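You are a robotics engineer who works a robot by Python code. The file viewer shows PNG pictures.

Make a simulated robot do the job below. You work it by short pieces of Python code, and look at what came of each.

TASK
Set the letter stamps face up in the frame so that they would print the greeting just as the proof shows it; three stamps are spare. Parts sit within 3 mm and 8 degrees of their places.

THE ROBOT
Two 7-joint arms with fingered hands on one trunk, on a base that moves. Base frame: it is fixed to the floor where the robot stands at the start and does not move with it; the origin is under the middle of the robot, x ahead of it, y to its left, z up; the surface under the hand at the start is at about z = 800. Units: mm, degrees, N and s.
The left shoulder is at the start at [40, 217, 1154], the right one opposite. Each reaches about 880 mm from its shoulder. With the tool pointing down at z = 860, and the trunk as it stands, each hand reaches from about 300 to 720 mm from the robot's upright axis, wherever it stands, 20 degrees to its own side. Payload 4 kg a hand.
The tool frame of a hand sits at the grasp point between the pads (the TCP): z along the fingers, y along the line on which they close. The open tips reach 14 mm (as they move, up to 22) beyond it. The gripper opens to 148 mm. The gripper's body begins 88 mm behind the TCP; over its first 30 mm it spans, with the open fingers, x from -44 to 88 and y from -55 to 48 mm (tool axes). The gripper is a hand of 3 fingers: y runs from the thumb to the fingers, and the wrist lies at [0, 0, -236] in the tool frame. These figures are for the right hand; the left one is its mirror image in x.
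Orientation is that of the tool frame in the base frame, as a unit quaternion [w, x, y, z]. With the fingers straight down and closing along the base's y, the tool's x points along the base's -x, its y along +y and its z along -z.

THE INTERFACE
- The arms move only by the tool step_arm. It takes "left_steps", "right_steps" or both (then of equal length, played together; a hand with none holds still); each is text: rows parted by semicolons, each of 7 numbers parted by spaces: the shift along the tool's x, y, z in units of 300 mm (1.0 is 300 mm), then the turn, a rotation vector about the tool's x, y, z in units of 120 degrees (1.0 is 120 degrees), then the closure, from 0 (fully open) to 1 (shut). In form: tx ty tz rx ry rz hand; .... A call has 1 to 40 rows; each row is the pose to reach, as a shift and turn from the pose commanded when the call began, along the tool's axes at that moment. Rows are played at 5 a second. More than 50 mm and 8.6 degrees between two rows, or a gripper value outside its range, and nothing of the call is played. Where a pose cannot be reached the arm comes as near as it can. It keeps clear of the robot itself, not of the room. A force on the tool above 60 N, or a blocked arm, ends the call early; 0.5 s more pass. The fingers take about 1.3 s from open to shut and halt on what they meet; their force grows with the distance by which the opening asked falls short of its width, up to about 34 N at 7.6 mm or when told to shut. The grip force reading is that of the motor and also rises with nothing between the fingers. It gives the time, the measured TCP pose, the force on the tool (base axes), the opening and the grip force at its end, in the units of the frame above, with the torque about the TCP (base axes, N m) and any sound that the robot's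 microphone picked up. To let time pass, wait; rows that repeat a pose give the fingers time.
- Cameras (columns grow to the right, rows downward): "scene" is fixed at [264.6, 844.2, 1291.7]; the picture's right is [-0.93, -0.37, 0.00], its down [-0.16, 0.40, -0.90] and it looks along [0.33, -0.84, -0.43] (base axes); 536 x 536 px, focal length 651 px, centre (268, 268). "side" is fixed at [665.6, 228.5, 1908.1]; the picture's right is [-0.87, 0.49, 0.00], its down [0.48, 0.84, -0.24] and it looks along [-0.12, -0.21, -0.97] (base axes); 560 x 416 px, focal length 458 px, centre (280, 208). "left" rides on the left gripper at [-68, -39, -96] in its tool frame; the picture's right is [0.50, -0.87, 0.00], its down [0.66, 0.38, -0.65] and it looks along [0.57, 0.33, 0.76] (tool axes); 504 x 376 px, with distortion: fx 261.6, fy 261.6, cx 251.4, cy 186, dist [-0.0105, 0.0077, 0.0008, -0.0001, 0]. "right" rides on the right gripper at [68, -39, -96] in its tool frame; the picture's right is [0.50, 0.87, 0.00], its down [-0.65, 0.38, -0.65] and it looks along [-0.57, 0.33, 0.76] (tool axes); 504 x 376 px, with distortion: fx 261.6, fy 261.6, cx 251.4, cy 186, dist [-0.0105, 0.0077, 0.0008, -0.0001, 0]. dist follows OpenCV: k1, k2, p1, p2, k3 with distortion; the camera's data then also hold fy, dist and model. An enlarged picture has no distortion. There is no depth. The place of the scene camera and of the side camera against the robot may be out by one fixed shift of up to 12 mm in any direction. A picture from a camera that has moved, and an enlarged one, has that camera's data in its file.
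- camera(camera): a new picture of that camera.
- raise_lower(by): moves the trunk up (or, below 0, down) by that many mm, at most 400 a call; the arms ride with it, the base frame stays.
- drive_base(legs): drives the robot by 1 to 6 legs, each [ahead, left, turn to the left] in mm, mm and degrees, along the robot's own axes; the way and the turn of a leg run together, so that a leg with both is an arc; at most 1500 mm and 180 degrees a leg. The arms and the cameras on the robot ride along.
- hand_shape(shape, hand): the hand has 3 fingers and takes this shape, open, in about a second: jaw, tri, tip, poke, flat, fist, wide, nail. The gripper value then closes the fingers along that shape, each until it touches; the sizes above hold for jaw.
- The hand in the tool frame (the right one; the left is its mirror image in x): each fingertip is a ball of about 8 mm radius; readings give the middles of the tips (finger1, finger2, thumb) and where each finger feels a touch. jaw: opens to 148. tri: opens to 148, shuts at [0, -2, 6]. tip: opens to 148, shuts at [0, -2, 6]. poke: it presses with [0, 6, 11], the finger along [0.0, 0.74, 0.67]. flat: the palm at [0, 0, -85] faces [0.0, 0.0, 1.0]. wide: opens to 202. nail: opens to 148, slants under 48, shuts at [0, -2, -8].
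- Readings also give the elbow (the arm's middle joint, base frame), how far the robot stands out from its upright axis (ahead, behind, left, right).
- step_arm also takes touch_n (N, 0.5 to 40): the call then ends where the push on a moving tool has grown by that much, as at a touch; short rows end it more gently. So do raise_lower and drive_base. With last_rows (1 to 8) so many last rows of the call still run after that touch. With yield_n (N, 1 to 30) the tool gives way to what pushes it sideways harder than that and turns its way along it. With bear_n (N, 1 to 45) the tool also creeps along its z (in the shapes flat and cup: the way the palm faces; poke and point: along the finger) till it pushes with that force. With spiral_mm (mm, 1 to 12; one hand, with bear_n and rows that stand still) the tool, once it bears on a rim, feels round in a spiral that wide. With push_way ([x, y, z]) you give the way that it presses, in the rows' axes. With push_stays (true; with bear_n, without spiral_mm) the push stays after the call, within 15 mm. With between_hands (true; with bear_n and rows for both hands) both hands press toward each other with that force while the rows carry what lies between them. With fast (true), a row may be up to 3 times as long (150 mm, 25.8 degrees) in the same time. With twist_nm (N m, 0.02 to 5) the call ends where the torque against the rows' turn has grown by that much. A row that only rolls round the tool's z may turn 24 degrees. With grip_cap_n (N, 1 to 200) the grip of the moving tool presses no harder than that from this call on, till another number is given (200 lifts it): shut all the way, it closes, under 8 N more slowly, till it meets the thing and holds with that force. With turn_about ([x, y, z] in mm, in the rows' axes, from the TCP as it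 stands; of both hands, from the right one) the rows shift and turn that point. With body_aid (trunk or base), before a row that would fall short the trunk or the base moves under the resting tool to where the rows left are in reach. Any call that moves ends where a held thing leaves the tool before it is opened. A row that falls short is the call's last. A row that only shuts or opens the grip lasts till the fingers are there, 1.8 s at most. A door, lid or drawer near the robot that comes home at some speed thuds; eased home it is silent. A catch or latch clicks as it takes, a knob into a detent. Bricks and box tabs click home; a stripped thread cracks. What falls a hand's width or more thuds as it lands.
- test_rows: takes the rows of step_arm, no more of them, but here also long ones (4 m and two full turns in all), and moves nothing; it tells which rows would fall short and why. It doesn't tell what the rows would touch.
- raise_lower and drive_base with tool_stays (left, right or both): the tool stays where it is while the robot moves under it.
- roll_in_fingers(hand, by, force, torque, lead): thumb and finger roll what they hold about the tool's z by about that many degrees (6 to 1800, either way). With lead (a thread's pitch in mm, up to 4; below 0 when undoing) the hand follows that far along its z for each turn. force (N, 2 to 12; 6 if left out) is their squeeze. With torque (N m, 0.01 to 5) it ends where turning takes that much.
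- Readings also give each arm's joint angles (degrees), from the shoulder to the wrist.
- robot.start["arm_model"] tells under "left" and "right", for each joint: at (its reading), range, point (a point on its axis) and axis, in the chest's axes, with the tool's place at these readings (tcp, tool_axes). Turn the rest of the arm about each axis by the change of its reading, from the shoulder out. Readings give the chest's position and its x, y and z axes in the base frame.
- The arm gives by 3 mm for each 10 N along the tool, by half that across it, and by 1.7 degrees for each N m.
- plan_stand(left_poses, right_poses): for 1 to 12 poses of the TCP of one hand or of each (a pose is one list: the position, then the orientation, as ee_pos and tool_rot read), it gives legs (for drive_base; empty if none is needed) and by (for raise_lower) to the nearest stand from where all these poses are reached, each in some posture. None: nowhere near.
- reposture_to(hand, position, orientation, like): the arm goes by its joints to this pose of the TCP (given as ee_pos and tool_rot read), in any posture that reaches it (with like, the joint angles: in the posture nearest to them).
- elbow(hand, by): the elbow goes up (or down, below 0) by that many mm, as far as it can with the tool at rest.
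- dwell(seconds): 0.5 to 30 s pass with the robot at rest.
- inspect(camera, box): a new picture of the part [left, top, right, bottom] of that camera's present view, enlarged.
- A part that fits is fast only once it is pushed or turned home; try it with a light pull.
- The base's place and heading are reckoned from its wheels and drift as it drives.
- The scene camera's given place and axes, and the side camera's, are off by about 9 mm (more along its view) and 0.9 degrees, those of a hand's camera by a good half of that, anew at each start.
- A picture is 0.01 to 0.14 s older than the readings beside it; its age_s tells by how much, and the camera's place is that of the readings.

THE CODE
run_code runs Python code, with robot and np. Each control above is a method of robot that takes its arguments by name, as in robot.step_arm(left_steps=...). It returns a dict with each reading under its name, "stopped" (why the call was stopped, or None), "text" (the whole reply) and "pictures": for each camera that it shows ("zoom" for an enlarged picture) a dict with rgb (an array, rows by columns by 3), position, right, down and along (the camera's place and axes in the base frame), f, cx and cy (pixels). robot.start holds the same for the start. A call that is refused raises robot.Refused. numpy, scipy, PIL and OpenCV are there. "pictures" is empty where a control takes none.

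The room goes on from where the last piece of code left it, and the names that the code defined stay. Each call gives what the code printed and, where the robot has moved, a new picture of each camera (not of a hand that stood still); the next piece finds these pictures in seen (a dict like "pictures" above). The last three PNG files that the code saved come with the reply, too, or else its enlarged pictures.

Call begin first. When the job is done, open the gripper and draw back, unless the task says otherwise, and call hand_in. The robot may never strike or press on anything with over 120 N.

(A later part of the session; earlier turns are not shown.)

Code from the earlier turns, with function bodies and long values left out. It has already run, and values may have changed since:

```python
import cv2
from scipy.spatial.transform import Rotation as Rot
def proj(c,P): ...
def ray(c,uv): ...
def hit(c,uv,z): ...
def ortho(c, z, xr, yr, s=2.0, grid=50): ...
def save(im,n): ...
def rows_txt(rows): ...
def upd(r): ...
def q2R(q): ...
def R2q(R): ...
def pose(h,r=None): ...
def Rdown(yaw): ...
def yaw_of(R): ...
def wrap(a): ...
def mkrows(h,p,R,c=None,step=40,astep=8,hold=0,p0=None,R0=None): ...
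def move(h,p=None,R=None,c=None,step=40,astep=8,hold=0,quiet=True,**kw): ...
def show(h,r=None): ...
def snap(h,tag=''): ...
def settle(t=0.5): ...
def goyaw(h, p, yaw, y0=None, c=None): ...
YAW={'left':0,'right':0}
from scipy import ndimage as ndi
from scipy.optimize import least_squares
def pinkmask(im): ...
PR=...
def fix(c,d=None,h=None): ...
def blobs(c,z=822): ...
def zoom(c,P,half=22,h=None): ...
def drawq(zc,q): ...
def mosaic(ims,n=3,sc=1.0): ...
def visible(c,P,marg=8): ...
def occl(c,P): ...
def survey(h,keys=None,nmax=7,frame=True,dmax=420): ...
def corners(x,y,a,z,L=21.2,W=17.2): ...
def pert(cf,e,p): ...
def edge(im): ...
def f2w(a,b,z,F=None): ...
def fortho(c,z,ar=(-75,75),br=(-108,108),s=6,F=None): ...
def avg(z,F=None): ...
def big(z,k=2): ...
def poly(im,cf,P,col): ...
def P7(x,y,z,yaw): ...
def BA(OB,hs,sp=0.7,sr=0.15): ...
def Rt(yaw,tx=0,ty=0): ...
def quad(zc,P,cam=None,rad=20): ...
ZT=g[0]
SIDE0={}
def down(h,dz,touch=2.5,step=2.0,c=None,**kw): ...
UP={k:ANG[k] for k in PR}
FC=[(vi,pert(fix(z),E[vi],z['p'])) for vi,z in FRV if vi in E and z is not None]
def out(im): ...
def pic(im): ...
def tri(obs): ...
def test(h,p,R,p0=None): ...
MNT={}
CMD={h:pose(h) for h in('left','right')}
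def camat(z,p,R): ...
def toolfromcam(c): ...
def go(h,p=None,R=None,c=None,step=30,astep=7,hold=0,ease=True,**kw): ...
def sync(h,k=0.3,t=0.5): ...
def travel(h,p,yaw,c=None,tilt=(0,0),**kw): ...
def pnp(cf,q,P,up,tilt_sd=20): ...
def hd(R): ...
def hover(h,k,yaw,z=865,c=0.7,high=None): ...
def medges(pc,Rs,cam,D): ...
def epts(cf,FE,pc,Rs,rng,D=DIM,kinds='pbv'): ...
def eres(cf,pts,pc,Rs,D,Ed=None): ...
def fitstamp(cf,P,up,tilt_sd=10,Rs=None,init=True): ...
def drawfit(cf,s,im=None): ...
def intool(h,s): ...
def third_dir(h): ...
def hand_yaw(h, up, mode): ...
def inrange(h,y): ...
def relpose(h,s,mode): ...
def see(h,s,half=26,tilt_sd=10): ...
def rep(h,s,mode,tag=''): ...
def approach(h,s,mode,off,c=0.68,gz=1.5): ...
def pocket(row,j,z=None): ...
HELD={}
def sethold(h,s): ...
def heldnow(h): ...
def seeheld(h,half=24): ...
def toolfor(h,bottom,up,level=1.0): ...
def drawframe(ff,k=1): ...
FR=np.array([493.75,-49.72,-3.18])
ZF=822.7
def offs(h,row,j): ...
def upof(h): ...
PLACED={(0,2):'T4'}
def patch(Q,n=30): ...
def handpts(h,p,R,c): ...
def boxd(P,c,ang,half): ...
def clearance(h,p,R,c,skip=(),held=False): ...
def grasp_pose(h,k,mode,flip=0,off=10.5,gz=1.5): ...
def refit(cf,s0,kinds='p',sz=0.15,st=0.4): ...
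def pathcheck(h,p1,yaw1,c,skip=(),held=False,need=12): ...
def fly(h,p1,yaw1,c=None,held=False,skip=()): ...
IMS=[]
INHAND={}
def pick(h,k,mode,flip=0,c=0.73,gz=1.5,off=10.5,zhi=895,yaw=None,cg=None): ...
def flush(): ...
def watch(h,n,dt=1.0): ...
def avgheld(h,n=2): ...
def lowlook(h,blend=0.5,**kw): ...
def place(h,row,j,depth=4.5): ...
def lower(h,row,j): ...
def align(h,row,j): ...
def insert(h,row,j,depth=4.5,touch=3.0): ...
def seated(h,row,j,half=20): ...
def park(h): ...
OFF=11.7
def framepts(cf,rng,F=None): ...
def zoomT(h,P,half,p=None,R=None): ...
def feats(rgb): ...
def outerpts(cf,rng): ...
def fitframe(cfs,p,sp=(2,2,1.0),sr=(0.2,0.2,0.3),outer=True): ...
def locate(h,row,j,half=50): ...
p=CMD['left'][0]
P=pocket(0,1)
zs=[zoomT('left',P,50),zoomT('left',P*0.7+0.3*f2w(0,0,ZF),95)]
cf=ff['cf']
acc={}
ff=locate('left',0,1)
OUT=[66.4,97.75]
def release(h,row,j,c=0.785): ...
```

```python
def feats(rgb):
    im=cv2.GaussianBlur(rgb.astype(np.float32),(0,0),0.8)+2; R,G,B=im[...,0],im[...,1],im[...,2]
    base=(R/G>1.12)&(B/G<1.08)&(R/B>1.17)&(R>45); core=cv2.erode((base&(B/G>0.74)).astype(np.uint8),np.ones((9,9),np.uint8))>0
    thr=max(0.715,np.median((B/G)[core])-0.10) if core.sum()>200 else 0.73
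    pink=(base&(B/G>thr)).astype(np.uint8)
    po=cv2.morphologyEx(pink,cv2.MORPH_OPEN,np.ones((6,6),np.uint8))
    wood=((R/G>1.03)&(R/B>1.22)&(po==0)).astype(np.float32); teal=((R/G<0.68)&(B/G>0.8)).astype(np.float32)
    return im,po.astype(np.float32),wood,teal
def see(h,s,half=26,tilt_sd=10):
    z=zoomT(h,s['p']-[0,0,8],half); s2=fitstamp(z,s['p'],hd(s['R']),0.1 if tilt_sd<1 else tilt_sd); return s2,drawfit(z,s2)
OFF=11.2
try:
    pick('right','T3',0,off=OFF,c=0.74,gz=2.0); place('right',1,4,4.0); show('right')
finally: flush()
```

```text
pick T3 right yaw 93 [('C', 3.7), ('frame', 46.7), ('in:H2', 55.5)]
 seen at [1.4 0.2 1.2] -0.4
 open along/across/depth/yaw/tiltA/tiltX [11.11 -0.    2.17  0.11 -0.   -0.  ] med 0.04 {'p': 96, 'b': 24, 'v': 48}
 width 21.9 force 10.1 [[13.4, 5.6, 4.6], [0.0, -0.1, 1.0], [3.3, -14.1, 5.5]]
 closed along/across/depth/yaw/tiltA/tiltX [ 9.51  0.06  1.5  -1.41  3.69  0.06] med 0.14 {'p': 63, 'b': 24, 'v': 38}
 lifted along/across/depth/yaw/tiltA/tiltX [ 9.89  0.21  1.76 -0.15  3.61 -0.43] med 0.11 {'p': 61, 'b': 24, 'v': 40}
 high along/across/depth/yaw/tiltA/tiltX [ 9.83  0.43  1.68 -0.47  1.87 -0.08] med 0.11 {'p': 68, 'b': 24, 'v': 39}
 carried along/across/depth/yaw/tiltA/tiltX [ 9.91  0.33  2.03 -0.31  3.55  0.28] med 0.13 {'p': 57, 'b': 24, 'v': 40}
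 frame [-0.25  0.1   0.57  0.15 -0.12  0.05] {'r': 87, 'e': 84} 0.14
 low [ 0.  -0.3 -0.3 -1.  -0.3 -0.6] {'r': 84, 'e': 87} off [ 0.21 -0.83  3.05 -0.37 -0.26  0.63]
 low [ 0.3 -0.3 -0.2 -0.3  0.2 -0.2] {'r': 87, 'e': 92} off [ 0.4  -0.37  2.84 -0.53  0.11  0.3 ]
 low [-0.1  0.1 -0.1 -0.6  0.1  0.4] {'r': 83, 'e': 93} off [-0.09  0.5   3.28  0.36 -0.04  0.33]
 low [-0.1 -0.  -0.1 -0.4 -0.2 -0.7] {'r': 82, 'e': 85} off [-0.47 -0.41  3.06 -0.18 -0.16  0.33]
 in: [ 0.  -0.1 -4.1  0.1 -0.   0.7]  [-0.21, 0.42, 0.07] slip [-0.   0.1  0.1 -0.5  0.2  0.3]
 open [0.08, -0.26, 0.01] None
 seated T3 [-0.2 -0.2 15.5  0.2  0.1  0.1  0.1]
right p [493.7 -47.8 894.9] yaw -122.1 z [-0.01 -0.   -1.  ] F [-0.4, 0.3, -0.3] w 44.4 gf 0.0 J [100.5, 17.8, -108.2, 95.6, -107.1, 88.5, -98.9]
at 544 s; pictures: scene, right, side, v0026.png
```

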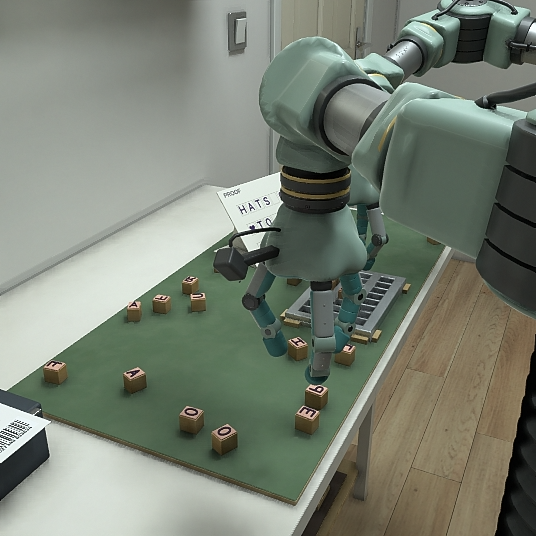

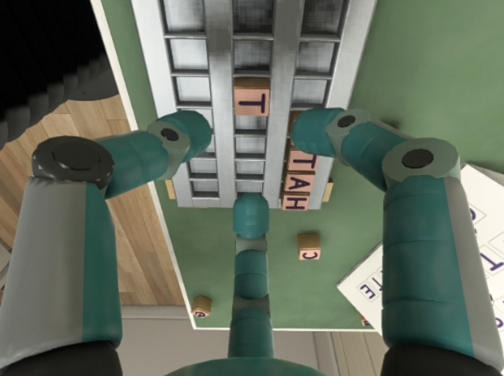

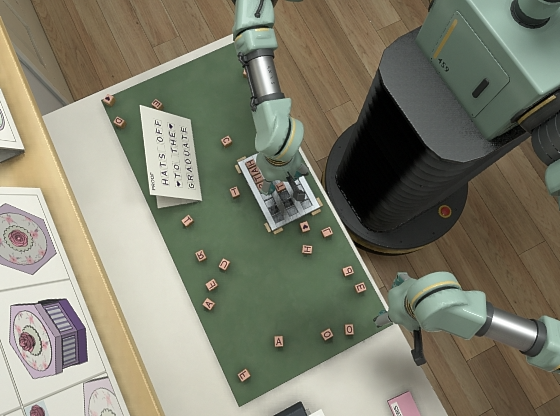

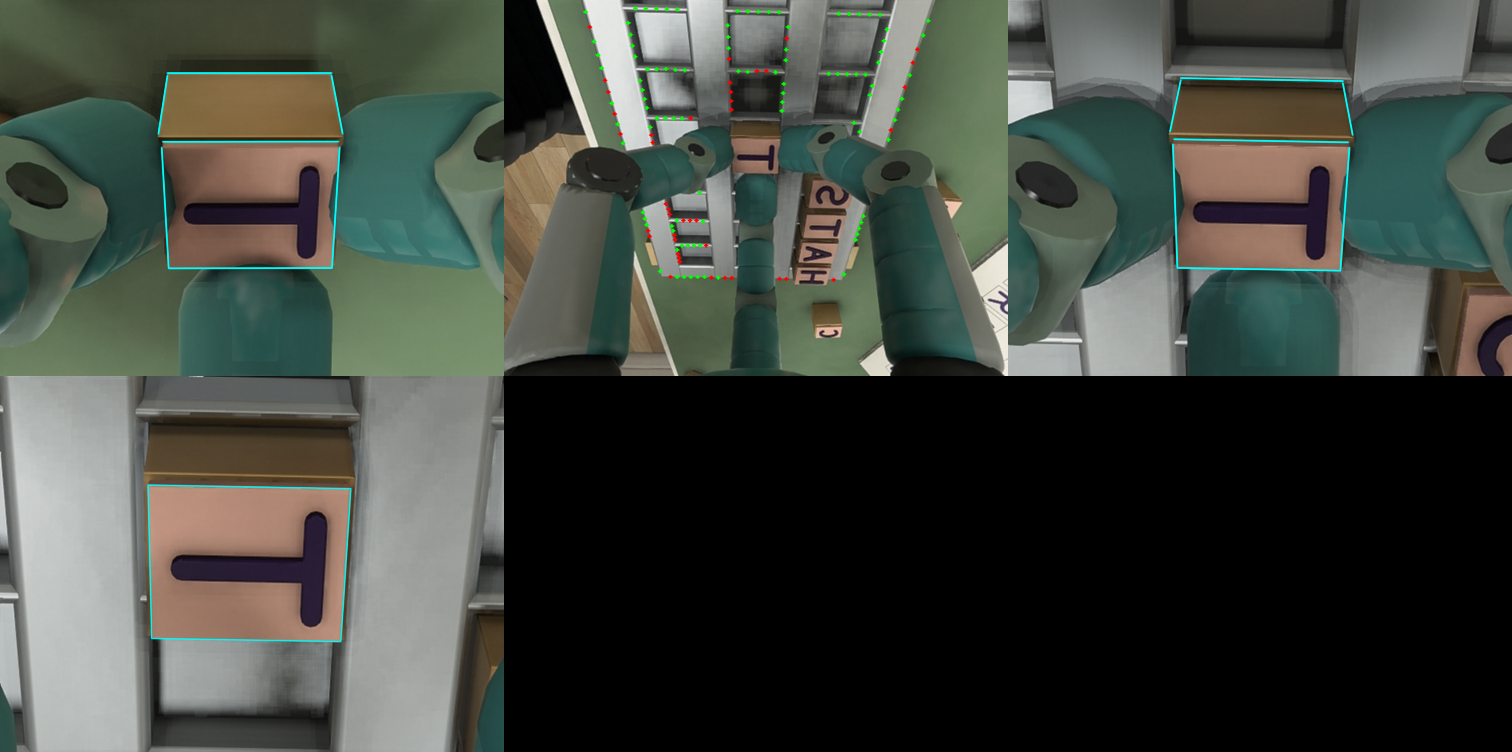

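```python
def locate(h,row,j,half=50):
    p,R=CMD[h]; P=pocket(row,j); cam=p+R.apply(MNT[h][0]); v=(cam-P)*[1,1,0]; v/=np.linalg.norm(v)
    zs=[zoomT(h,P,half),zoomT(h,P+v*12+(f2w(0,0,ZF)-P)*0.25,72)]; ff=fitframe(zs,p)
    if ff is None or min(ff['n'].values())<8 or ff['med']>0.25:
        if ff: print('weak',ff['x'],ff['n'],ff['tot'],ff['med']); IMS.append(drawframe(ff))
        raise RuntimeError('frame not located')
    x=ff['x']; CMD[h]=(p+x[:3],Rot.from_rotvec(np.radians(x[3:])*[0.5,0.5,1])*R); return ff
try:
    park('right')
    pick('left','O2',1,off=OFF,gz=2.0); place('left',0,5,4.0); show('left')
    pick('left','O1',0,off=OFF,gz=2.5); align('left',1,2); insert('left',1,2,3.5); release('left',1,2,0.79)
finally: flush()
```

```text
pick O2 left yaw 2 [('O1', 26.0), ('E1', 49.8), ('P', 75.5)]
 seen at [-0.9 -1.5  0.3] -0.3
 open along/across/depth/yaw/tiltA/tiltX [11.68  0.37  2.   -0.12  0.12 -0.21] med 0.15 {'p': 96, 'b': 24, 'v': 48}
 width 21.5 force 9.2 [[-12.8, 4.8, 5.6], [-0.5, -0.7, 1.4], [-2.6, -13.6, 5.8]]
 closed along/across/depth/yaw/tiltA/tiltX [10.32 -0.46  1.14  1.16  2.39 -0.8 ] med 0.27 {'p': 86, 'b': 24, 'v': 38}
 lifted along/across/depth/yaw/tiltA/tiltX [10.45 -0.17  1.03  0.33  2.78  0.39] med 0.16 {'p': 86, 'b': 24, 'v': 37}
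 high along/across/depth/yaw/tiltA/tiltX [10.27 -0.18  1.37  0.83  1.95  0.45] med 0.14 {'p': 81, 'b': 24, 'v': 37}
 carried along/across/depth/yaw/tiltA/tiltX [10.64 -0.19  1.34 -0.12  3.74  0.02] med 0.14 {'p': 78, 'b': 24, 'v': 38}
 frame [ 0.22  0.67 -0.8   0.03 -0.06  0.22] {'r': 46, 'e': 69} 0.09
 low [ 0.3  0.7 -0.5  0.1  0.7  1. ] {'r': 56, 'e': 64} off [ 0.84  0.82  3.75  0.91  0.47 -0.06]
 low [-0.1 -0.  -0.2  0.  -0.1  0.3] {'r': 55, 'e': 64} off [-0.25 -0.36  3.36 -0.03  0.06  0.07]
 in: [-0.6  0.1 -4.1  0.   0.2  0.1]  [0.91, -0.2, 0.13] slip [ 0.2  0.  -0.2  0.1  0.1 -0. ]
 open [0.09, 0.22, 0.19] None
 seated O2 [-0.4  0.1 15.1  0.4  0.3  0.2  0.1]
left p [533.8 -10.3 895.6] yaw -64.2 z [ 0.  0. -1.] F [-0.4, -0.3, 0.0] w 43.7 gf 0.0 J [99.1, 7.2, -107.4, 78.8, -104.7, 90.5, -112.3]
pick O1 left yaw 119 [('A1', 65.3), ('E1', 80.6), ('P', 100.4)]
 seen at [-1.9 -0.3  0. ] 0.2
 open along/across/depth/yaw/tiltA/tiltX [11.15  0.44  2.65 -0.17 -0.03 -0.01] med 0.15 {'p': 90, 'b': 24, 'v': 48}
 width 22.0 force 10.0 [[-13.8, 5.7, 5.5], [0.2, 0.1, 1.2], [-3.2, -12.2, 5.1]]
 closed along/across/depth/yaw/tiltA/tiltX [9.29 1.02 1.71 0.59 1.57 0.81] med 0.06 {'p': 68, 'b': 24, 'v': 36}
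 lifted along/across/depth/yaw/tiltA/tiltX [ 9.77  0.89  1.72 -0.94  0.78  1.12] med 0.14 {'p': 65, 'b': 24, 'v': 37}
 high along/across/depth/yaw/tiltA/tiltX [ 9.56  1.23  1.69 -0.53  3.84  0.95] med 0.08 {'p': 54, 'b': 24, 'v': 38}
 carried along/across/depth/yaw/tiltA/tiltX [8.95 1.37 2.37 0.08 1.28 1.06] med 0.22 {'p': 57, 'b': 24, 'v': 38}
 frame [-0.6  -1.88 -0.15 -0.02 -0.09 -0.18] {'r': 44, 'e': 65} 0.16
 low [ 0.1 -0.4 -0.3 -1.1 -0.   0.1] {'r': 56, 'e': 66} off [ 0.4  -0.47  3.65 -0.04  0.04  0.84]
 low [-0.  -0.2 -0.  -0.5 -0.2  0.1] {'r': 61, 'e': 52} off [-0.21 -0.16  2.87  0.36 -0.13  0.25]
 in: [-0.2  0.  -4.2  0.5 -0.4  0.3]  [0.14, 0.13, -0.02] slip [ 0.   0.1 -0.2 -0.1 -0.4 -0.2]
 open [-1.71, -0.57, 1.43] [None, None, [4.2, -30.8, 3.2]]
 seated O1 [-0.5 -0.1 15.   0.3 -0.1  0.4  0.1]
at 632 s; pictures: scene, right, left, side, v0027.png
```

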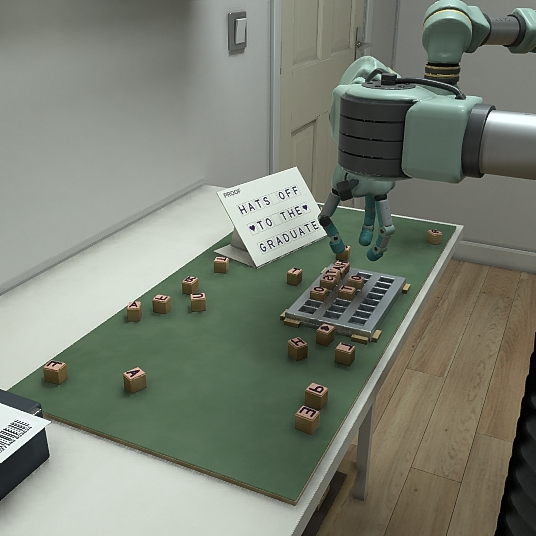

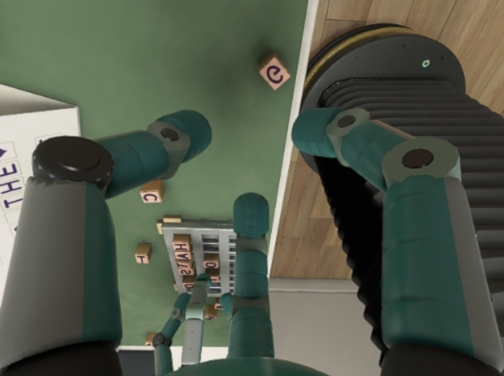

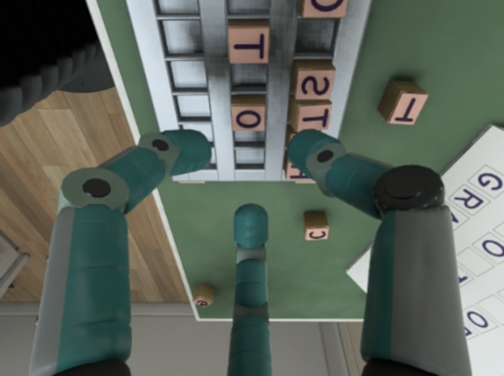

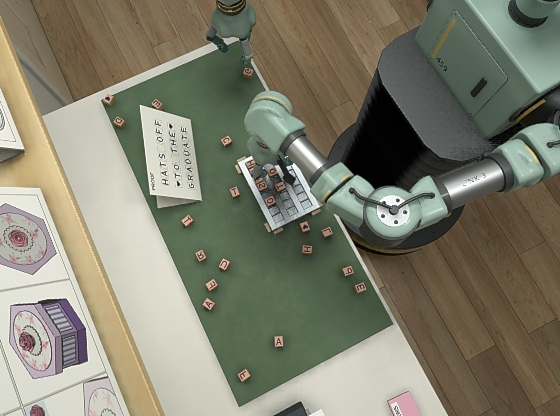

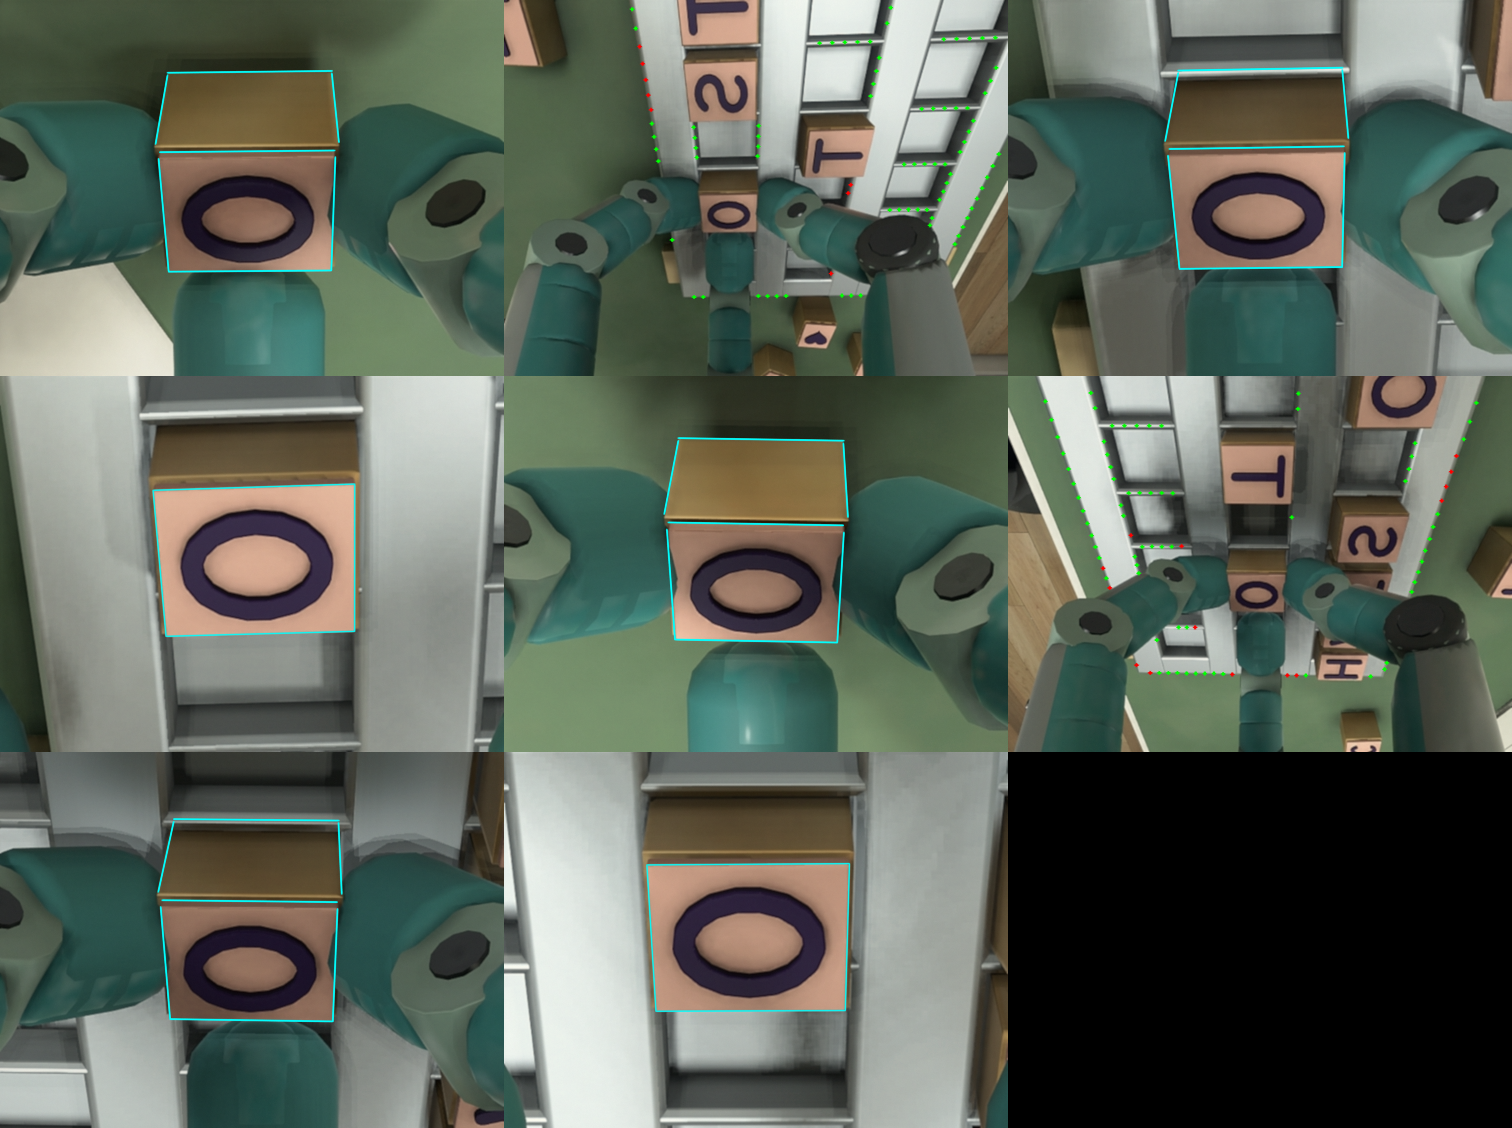

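```python
try:
    park('left')
    pick('right','H1',1,off=OFF,gz=2.5); align('right',1,5); insert('right',1,5,3.0); release('right',1,5,0.79)
    park('right')
    pick('left','E1',1,off=OFF,gz=2.5); align('left',1,6); insert('left',1,6,3.5); release('left',1,6,0.79)
finally: flush()
```

```text
pick H1 right yaw 24 [('L', 16.2), ('V1', 28.5), ('frame', 47.1)]
 seen at [-0.2 -0.6  0.7] 0.0
 open along/across/depth/yaw/tiltA/tiltX [11.55  0.03  1.9   0.18  0.42  0.28] med 0.18 {'p': 74, 'b': 24, 'v': 48}
 width 21.6 force 7.9 [[15.7, 5.7, 5.1], None, [3.3, -11.9, 6.0]]
 closed along/across/depth/yaw/tiltA/tiltX [10.49 -1.7   1.04  4.56  1.29 -1.1 ] med 0.23 {'p': 75, 'b': 24, 'v': 40}
 lifted along/across/depth/yaw/tiltA/tiltX [10.19 -1.97  0.98  3.74  1.17 -1.25] med 0.13 {'p': 82, 'b': 24, 'v': 40}
 high along/across/depth/yaw/tiltA/tiltX [10.06 -1.99  1.19  3.78  1.43 -1.28] med 0.10 {'p': 84, 'b': 24, 'v': 38}
 carried along/across/depth/yaw/tiltA/tiltX [ 9.78 -2.25  1.33  3.29  2.35 -2.22] med 0.13 {'p': 74, 'b': 23, 'v': 38}
 frame [-1.3   0.38 -0.71  0.05 -0.    0.08] {'r': 30, 'e': 70} 0.1
 low [ 0.1  0.1 -0.4  0.5 -0.  -0.1] {'r': 47, 'e': 59} off [-0.16 -0.1   2.67  0.01  0.02 -0.43]
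 in: [ 0.3  0.1 -2.9  0.2  0.7 -0.4]  [-0.94, 0.11, 0.38] slip [-0.2  0.2 -0.1 -0.1  0.9  0.2]
 open [-3.03, 0.76, 2.09] [None, None, [-3.2, -30.0, 2.0]]
 seated H1 [ 0.2  0.4 15.1  0.3  0.2  0.3  0.1]
pick E1 left yaw -69 [('P', 21.9), ('L', 106.0), ('V1', 134.6)]
 seen at [-0.6 -0.4 -0.1] 0.1
 open along/across/depth/yaw/tiltA/tiltX [11.45 -0.37  1.4   0.12  1.31  0.19] med 0.12 {'p': 77, 'b': 24, 'v': 48}
 width 21.7 force 9.2 [[-13.0, 5.1, 6.3], [0.3, 0.2, -0.1], [-2.2, -14.7, 5.9]]
 closed along/across/depth/yaw/tiltA/tiltX [ 8.77 -0.77  0.97  2.59  0.61 -0.38] med 0.44 {'p': 77, 'b': 24, 'v': 32}
 lifted along/across/depth/yaw/tiltA/tiltX [10.11 -0.8   0.74  0.51  3.1  -0.02] med 0.29 {'p': 83, 'b': 24, 'v': 35}
 high along/across/depth/yaw/tiltA/tiltX [10.08 -0.95  1.01  0.04  3.43  0.06] med 0.28 {'p': 88, 'b': 24, 'v': 33}
 carried along/across/depth/yaw/tiltA/tiltX [10.07 -1.22  0.64  0.62  2.44 -0.83] med 0.10 {'p': 85, 'b': 24, 'v': 33}
 frame [-0.72  0.54 -0.28 -0.05  0.04  0.3 ] {'r': 43, 'e': 65} 0.14
 low [ 0.4  0.7 -0.1  1.8  0.4  1.5] {'r': 41, 'e': 53} off [ 0.37  1.6   3.18  0.95  0.34 -1.23]
 low [ 0.1 -0.  -0.1  1.8  0.4  0.1] {'r': 41, 'e': 52} off [-0.28 -0.1   2.8   0.09  0.32 -1.2 ]
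 in: [ 0.   0.  -2.8  0.4  0.2 -2.5]  [0.37, 0.54, 0.13] slip [-0.2 -0.1 -0.1  1.9 -0.2  0.4]
 open [-0.21, 0.89, 0.49] [[-31.8, 12.5, 2.7], None, None]
 seated E1 [ 0.3  0.  15.5  0.2  0.3  0.3  0.1]
at 716 s; pictures: scene, left, side, v0028.png
```

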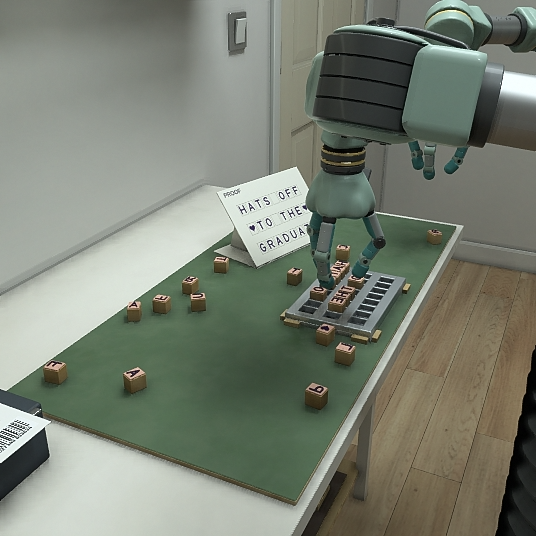

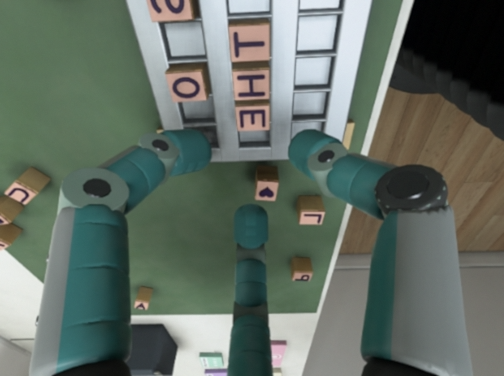

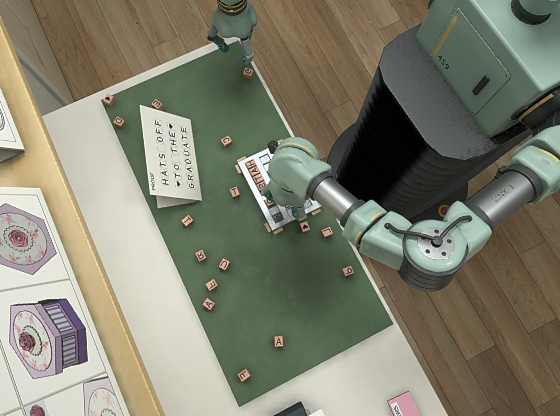

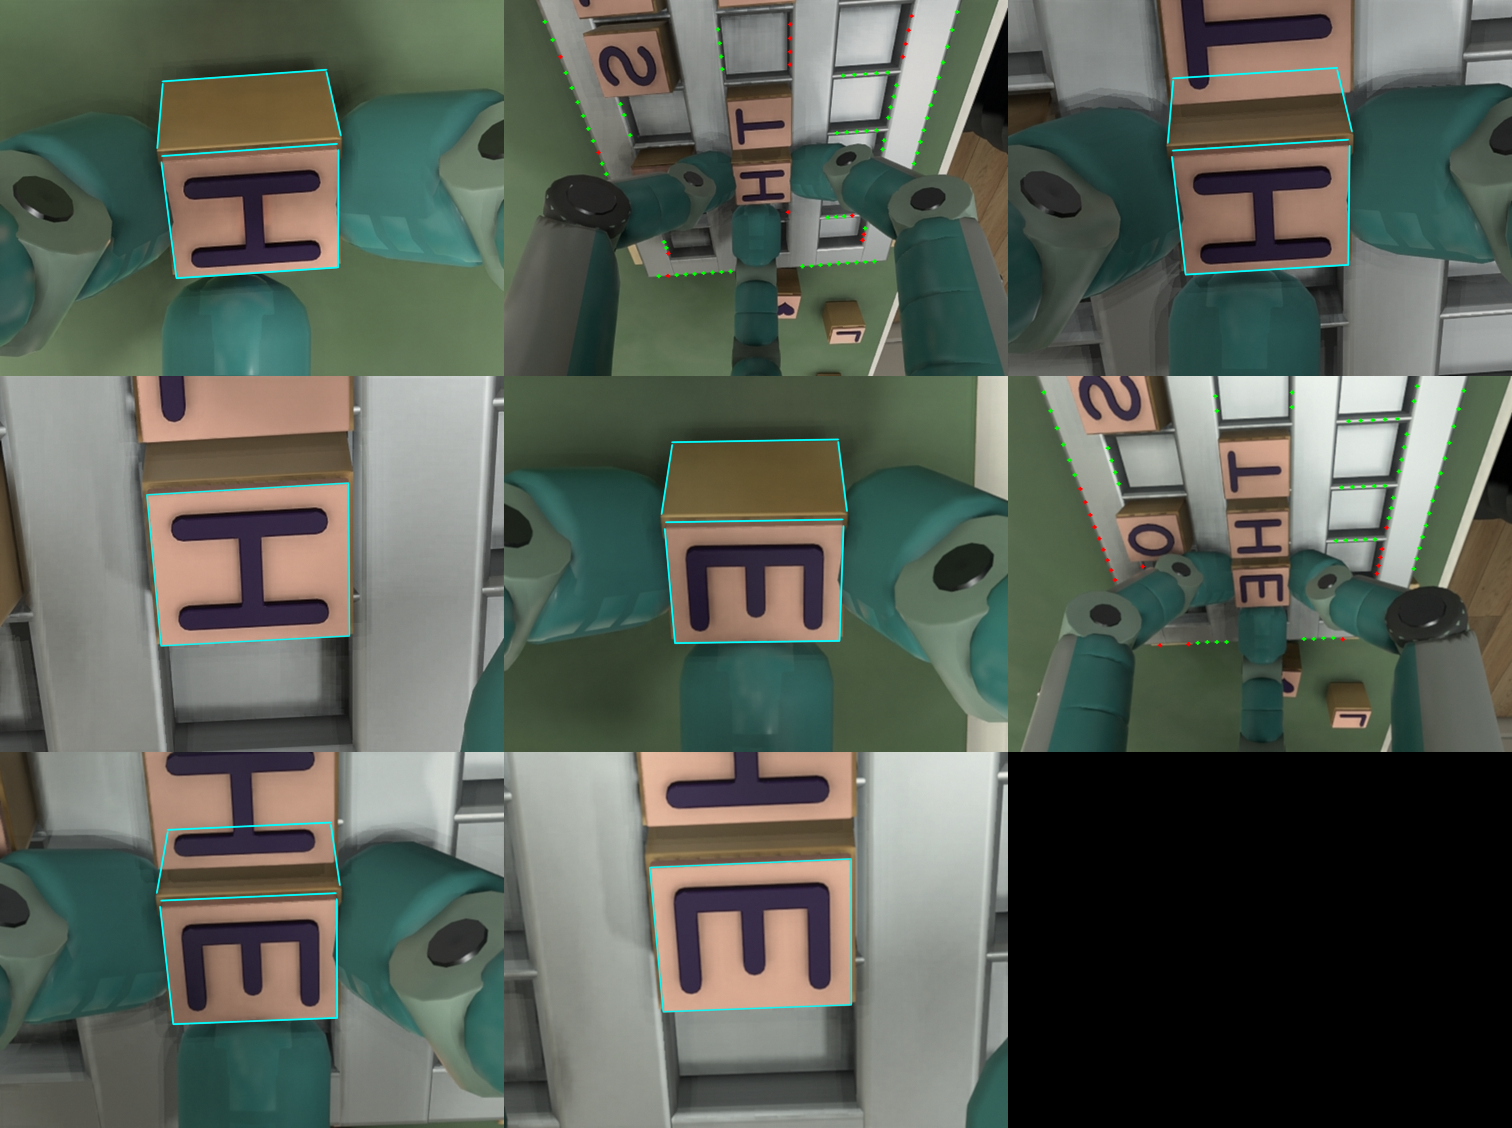

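```python
TD={'f1':np.array([0.866,0.5,0]),'f2':np.array([-0.866,0.5,0]),'th':np.array([0,-1.,0])}
def stage_pose(h,P,heading,td,off,gz):
    v=Rdown(0).apply(td); yaw=inrange(h,heading-np.degrees(np.arctan2(v[1],v[0]))); R=Rdown(yaw)
    return np.array(P)+R.apply(td)*off+[0,0,gz],R,yaw
def stage_pick(h,k,rel,td,off,cg,c=0.75,gz=1.5,zhi=895,zup=None):
    pg,R,yaw=stage_pose(h,[*PR[k],ZT],UP[k]+rel,td,off,gz); print('shift',k,h,'yaw %.0f'%yaw,clearance(h,pg,R,c,[k]))
    fly(h,[pg[0],pg[1],zhi],yaw,c=c); r=go(h,pg+[0,0,28],R,step=8,touch_n=3)
    if r['stopped']: raise RuntimeError('touch on the way down')
    sync(h); s=dict(p=np.array([*PR[k],ZT]),R=Rot.from_euler('z',UP[k],degrees=True))
    for it in range(2):
        s,im=see(h,s,tilt_sd=0.5)
        if s is None or s['med']>0.6 or s['n']['p']<45: IMS.append(im); raise RuntimeError('stamp not seen well')
        print(' seen at',(s['p']-[*PR[k],ZT]).round(1),'%.1f'%wrap(hd(s['R'])-UP[k]),s['n'])
        pg,R,y2=stage_pose(h,s['p'],hd(s['R'])+rel,td,off,gz); YAW[h]=yaw+wrap(y2-yaw)
        if it==0:
            go(h,pg+[0,0,21],R,hold=1); r=go(h,pg+[0,0,1],R,step=4,touch_n=3)
            if r['stopped']: raise RuntimeError('touch on the way down')
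        else: go(h,pg,R)
        settle()
    IMS.append(im); sethold(h,s); zg=CMD[h][0][2]
    go(h,c=cg,grip_cap_n=12); r=settle(1.5); print(' width',r[h+'_gripper_width'],'force',r[h+'_grip_force'],r.get(h+'_touch'))
    go(h,CMD[h][0]+[0,0,12],step=4); r=settle(); s0=heldnow(h); z=zoomT(h,s0['p']-[0,0,6],26); s=fitstamp(z,s0['p'],hd(s0['R']),5); IMS.append(drawfit(z,s))
    print(' lifted: width',r[h+'_gripper_width'],'force',r[h+'_grip_force'],s and ((s['p']-s0['p']).round(1),round(wrap(hd(s['R'])-hd(s0['R'])),1),(s['R'].apply([0,0,1])[:2]*57.3).round(1),s['n']))
    if s is None or abs(s['p'][2]-s0['p'][2])>4 or r[h+'_grip_force']<3: raise RuntimeError('not held well')
    sethold(h,s); INHAND[h]=k; PR.pop(k); p=CMD[h][0]; go(h,[p[0],p[1],zup or zhi],step=10); sync(h)
def stage_put(h,xy,dyaw=0):
    k=INHAND[h]; yaw=YAW[h]+dyaw; t,Rr=HELD[h]; R=Rdown(yaw); p=np.array([*xy,ZT])-R.apply(t)
    fly(h,[p[0],p[1],895],yaw,held=True); print(' put',clearance(h,p,R,0.72))
    go(h,p+[0,0,8],R,step=10); r=go(h,p+[0,0,-0.5],R,step=1.5,touch_n=2.5); print(' touch' if r['stopped'] else ' no touch',CMD[h][0]-p)
    s=heldnow(h); go(h,c=0.72,hold=2); settle(); go(h,CMD[h][0]+[0,0,28],step=7); sync(h); INHAND.pop(h)
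    s['p'][2]=ZT; s,im=see(h,s,tilt_sd=0.5); IMS.append(im); PR[k]=tuple(s['p'][:2]); UP[k]=hd(s['R']); print(' now at',s['p'].round(1),'%.1f'%UP[k],s['med'],s['n'])
    p=CMD[h][0]; go(h,[p[0],p[1],895],step=15)
try:
    stage_pick('left','V1',0,third_dir('left'),13,0.897); stage_put('left',(540,190),20)
finally: flush()
```

```text
shift V1 left yaw -70 [('frame', 11.9), ('L', 14.8), ('in:E1', 40.7)]
 seen at [ 0.3 -0.1 -0.2] 0.2 {'p': 95, 'b': 21, 'v': 48}
 seen at [-0.2 -0.6 -0.1] -0.2 {'p': 85, 'b': 18, 'v': 48}
 width 17.9 force 11.3 [[-11.3, 3.9, 6.1], [0.4, 0.6, 1.5], [-2.8, -12.5, 5.0]]
 lifted: width 18.4 force 11.7 (array([-0.4,  2. , -0.6]), 2.2, array([-1. , -0.2]), {'p': 75, 'b': 24, 'v': 48})
 put [('P', 43.0), ('L', 58.9), ('A1', 107.4)]
 no touch [ 0.   0.  -0.5]
 now at [540.7 189.8 829.5] 103.4 0.2717830541059306 {'p': 67, 'b': 24, 'v': 48}
at 745 s; pictures: scene, left, side, v0029.png
```

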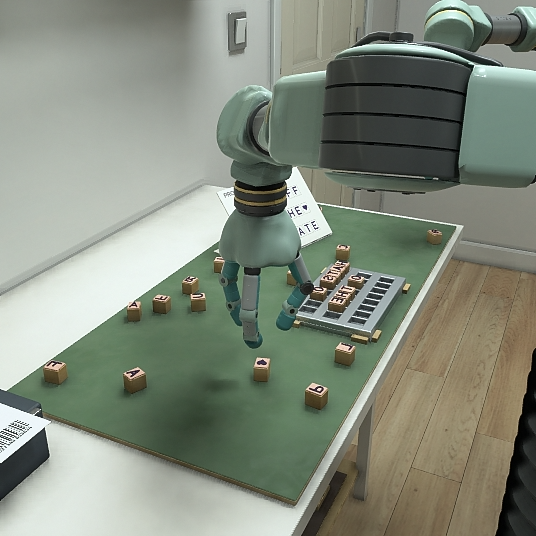

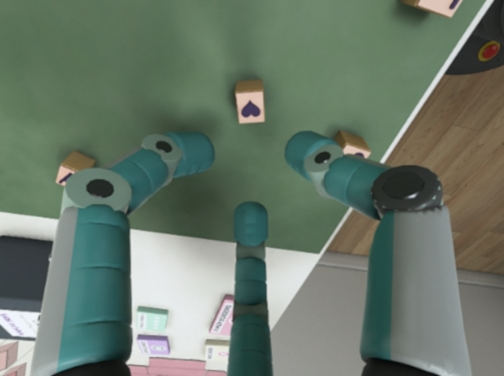

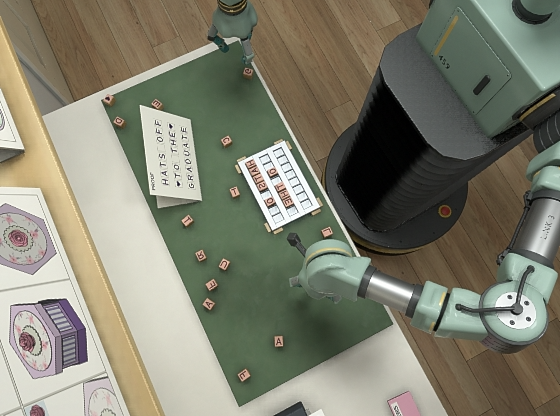

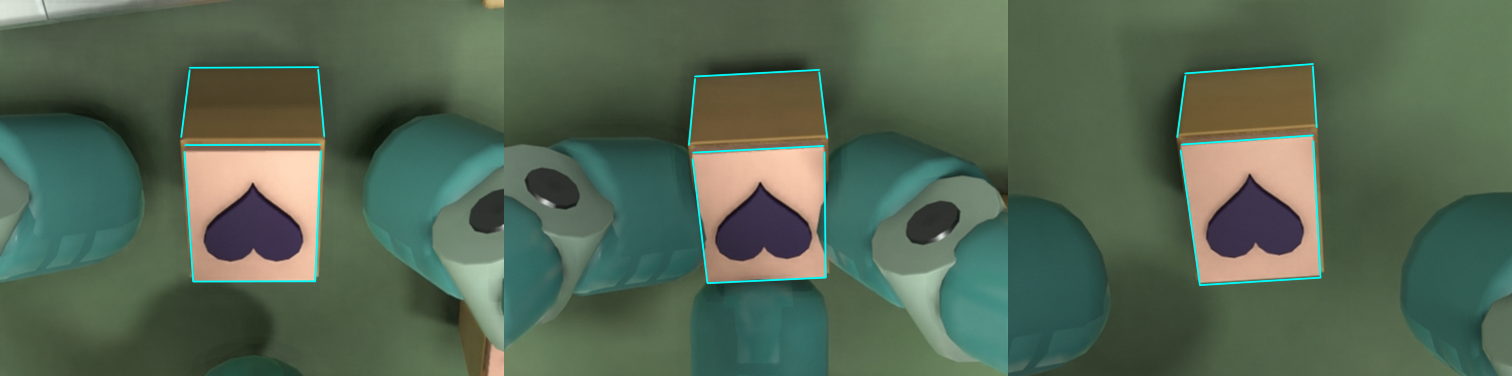

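```python
def overview(spares=True):
    c=snap('side'); z=zoom(c,[*FR0[:2],830],105); cf=fix(z)
    im=fortho(cf,838,(-75,75),(-108,108),5,F=FR0); pic(im)
    if spares:
        for k in 'PLC':
            P=[*PR0[k],ZT]; z=zoom(c,P,20); q=quad(z,P); print(k,q and ((q['c']-SIDE0[k][0]).round(1),round(q['ang']-SIDE0[k][1],1)))
FR0=FR.copy(); PR0=dict(PR)
try:
    pick('left','V1',1,off=OFF,gz=2.5); align('left',1,7); insert('left',1,7,4.0); release('left',1,7,0.79); park('left')
finally: flush()
overview()
```

```text
pick V1 left yaw 43 [('P', 27.4), ('L', 51.2), ('frame', 103.9)]
 seen at [ 0.5 -0.3 -0.2] -0.1
 open along/across/depth/yaw/tiltA/tiltX [10.72  0.32  2.66  0.2  -0.28  0.07] med 0.16 {'p': 85, 'b': 24, 'v': 48}
 width 23.2 force 12.4 [[-13.0, 4.8, 4.5], [-0.1, 1.1, 0.0], [-2.2, -14.9, 5.6]]
 closed along/across/depth/yaw/tiltA/tiltX [ 9.28 -1.12  1.57  5.64  3.72 -1.01] med 0.15 {'p': 59, 'b': 24, 'v': 35}
 lifted along/across/depth/yaw/tiltA/tiltX [ 9.57 -1.23  1.64  4.2   3.   -1.02] med 0.16 {'p': 64, 'b': 24, 'v': 37}
 high along/across/depth/yaw/tiltA/tiltX [ 9.6  -1.02  2.13  2.58  2.37  0.15] med 0.13 {'p': 68, 'b': 24, 'v': 37}
 carried along/across/depth/yaw/tiltA/tiltX [ 9.58 -1.07  1.97  2.84  2.33 -0.13] med 0.15 {'p': 69, 'b': 24, 'v': 36}
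 frame [-0.21  0.21  0.13 -0.01 -0.02  0.28] {'r': 35, 'e': 42} 0.11
 low [ 0.3  0.5 -0.4  0.4  0.9  0.3] {'r': 35, 'e': 35} off [ 0.4   0.77  3.22  0.04  0.61 -0.29]
 low [ 0.5  2.3 -3.5  3.4  0.5  0.8] {'r': 35, 'e': 35} off [-0.27  2.3   0.48  0.59  0.35 -2.35]
 low [ 0.2  0.6 -0.9  0.7  0.1  0.4] {'r': 35, 'e': 35} off [ 0.2   0.61  2.8   0.42  0.07 -0.5 ]
 low [ 0.2  0.7 -1.1  1.   0.2  0.2] {'r': 35, 'e': 34} off [ 0.1   0.65  1.75  0.06  0.11 -0.72]
 low [ 0.1  0.2 -0.3  0.4 -0.1  0.1] {'r': 35, 'e': 38} off [ 0.93  0.3   2.82  0.16 -0.06 -0.25]
 low [ 0.   0.1 -0.1  0.1  0.1  0.1] {'r': 35, 'e': 38} off [-0.65  0.56  2.4   0.18  0.04 -0.11]
 low [ 0.   0.1 -0.1  0.2 -0.   0.1] {'r': 35, 'e': 37} off [-0.02  0.21  3.41 -0.1   0.   -0.16]
 in: [-0.7 -2.5  0.4 -0.3  0.5  3. ]  [-0.68, 1.19, 2.63] slip [-0.5 -1.9  4.5 -4.4  0.7 -0.2]
 low [-0.3 -0.8  1.1  0.3 -0.5 -0.1] {'r': 34, 'e': 37} off [-0.95 -3.47  2.   -0.38  0.14  2.82]
 low [ 0.4  1.4 -2.4  2.6  0.   0.4] {'r': 35, 'e': 34} off [ 0.54  1.78  1.61  0.33  0.02 -1.82]
 low [ 0.1  0.4 -0.8  0.7 -0.1  0.1] {'r': 35, 'e': 34} off [ 0.07  0.3   2.77  0.04 -0.08 -0.49]
 in: [-0.3 -0.4  0.1 -0.4 -0.7 -0.1] touch [0.19, 1.48, 1.75] slip [-0.6 -1.5  2.6 -0.5 -0.9 -0.6]
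 low [ 0.3  1.1 -2.1  0.5 -0.   0.6] {'r': 35, 'e': 34} off [ 0.47  0.12  1.22  0.07 -0.76 -0.45]
 low [ 0.1  0.4 -0.8  0.3 -0.1  0.2] {'r': 35, 'e': 38} off [-0.25 -0.04  2.34  0.14 -0.06 -0.21]
 in: [-0.5 -2.   1.  -0.6  0.2  2.1] touch [-0.32, 0.21, 0.9] slip [-0.4 -1.5  3.  -3.2  0.4 -1.1]
Traceback (most recent call last):
  File "code62", line 10, in <module>
    pick('left','V1',1,off=OFF,gz=2.5); align('left',1,7); insert('left',1,7,4.0); release('left',1,7,0.79); park('left')
                                                           ~~~~~~^^^^^^^^^^^^^^^^
  File "code50", line 37, in insert
    raise RuntimeError('not in the pocket')
RuntimeError: not in the pocket
at 792 s; pictures: scene, left, side, v0030.png
```

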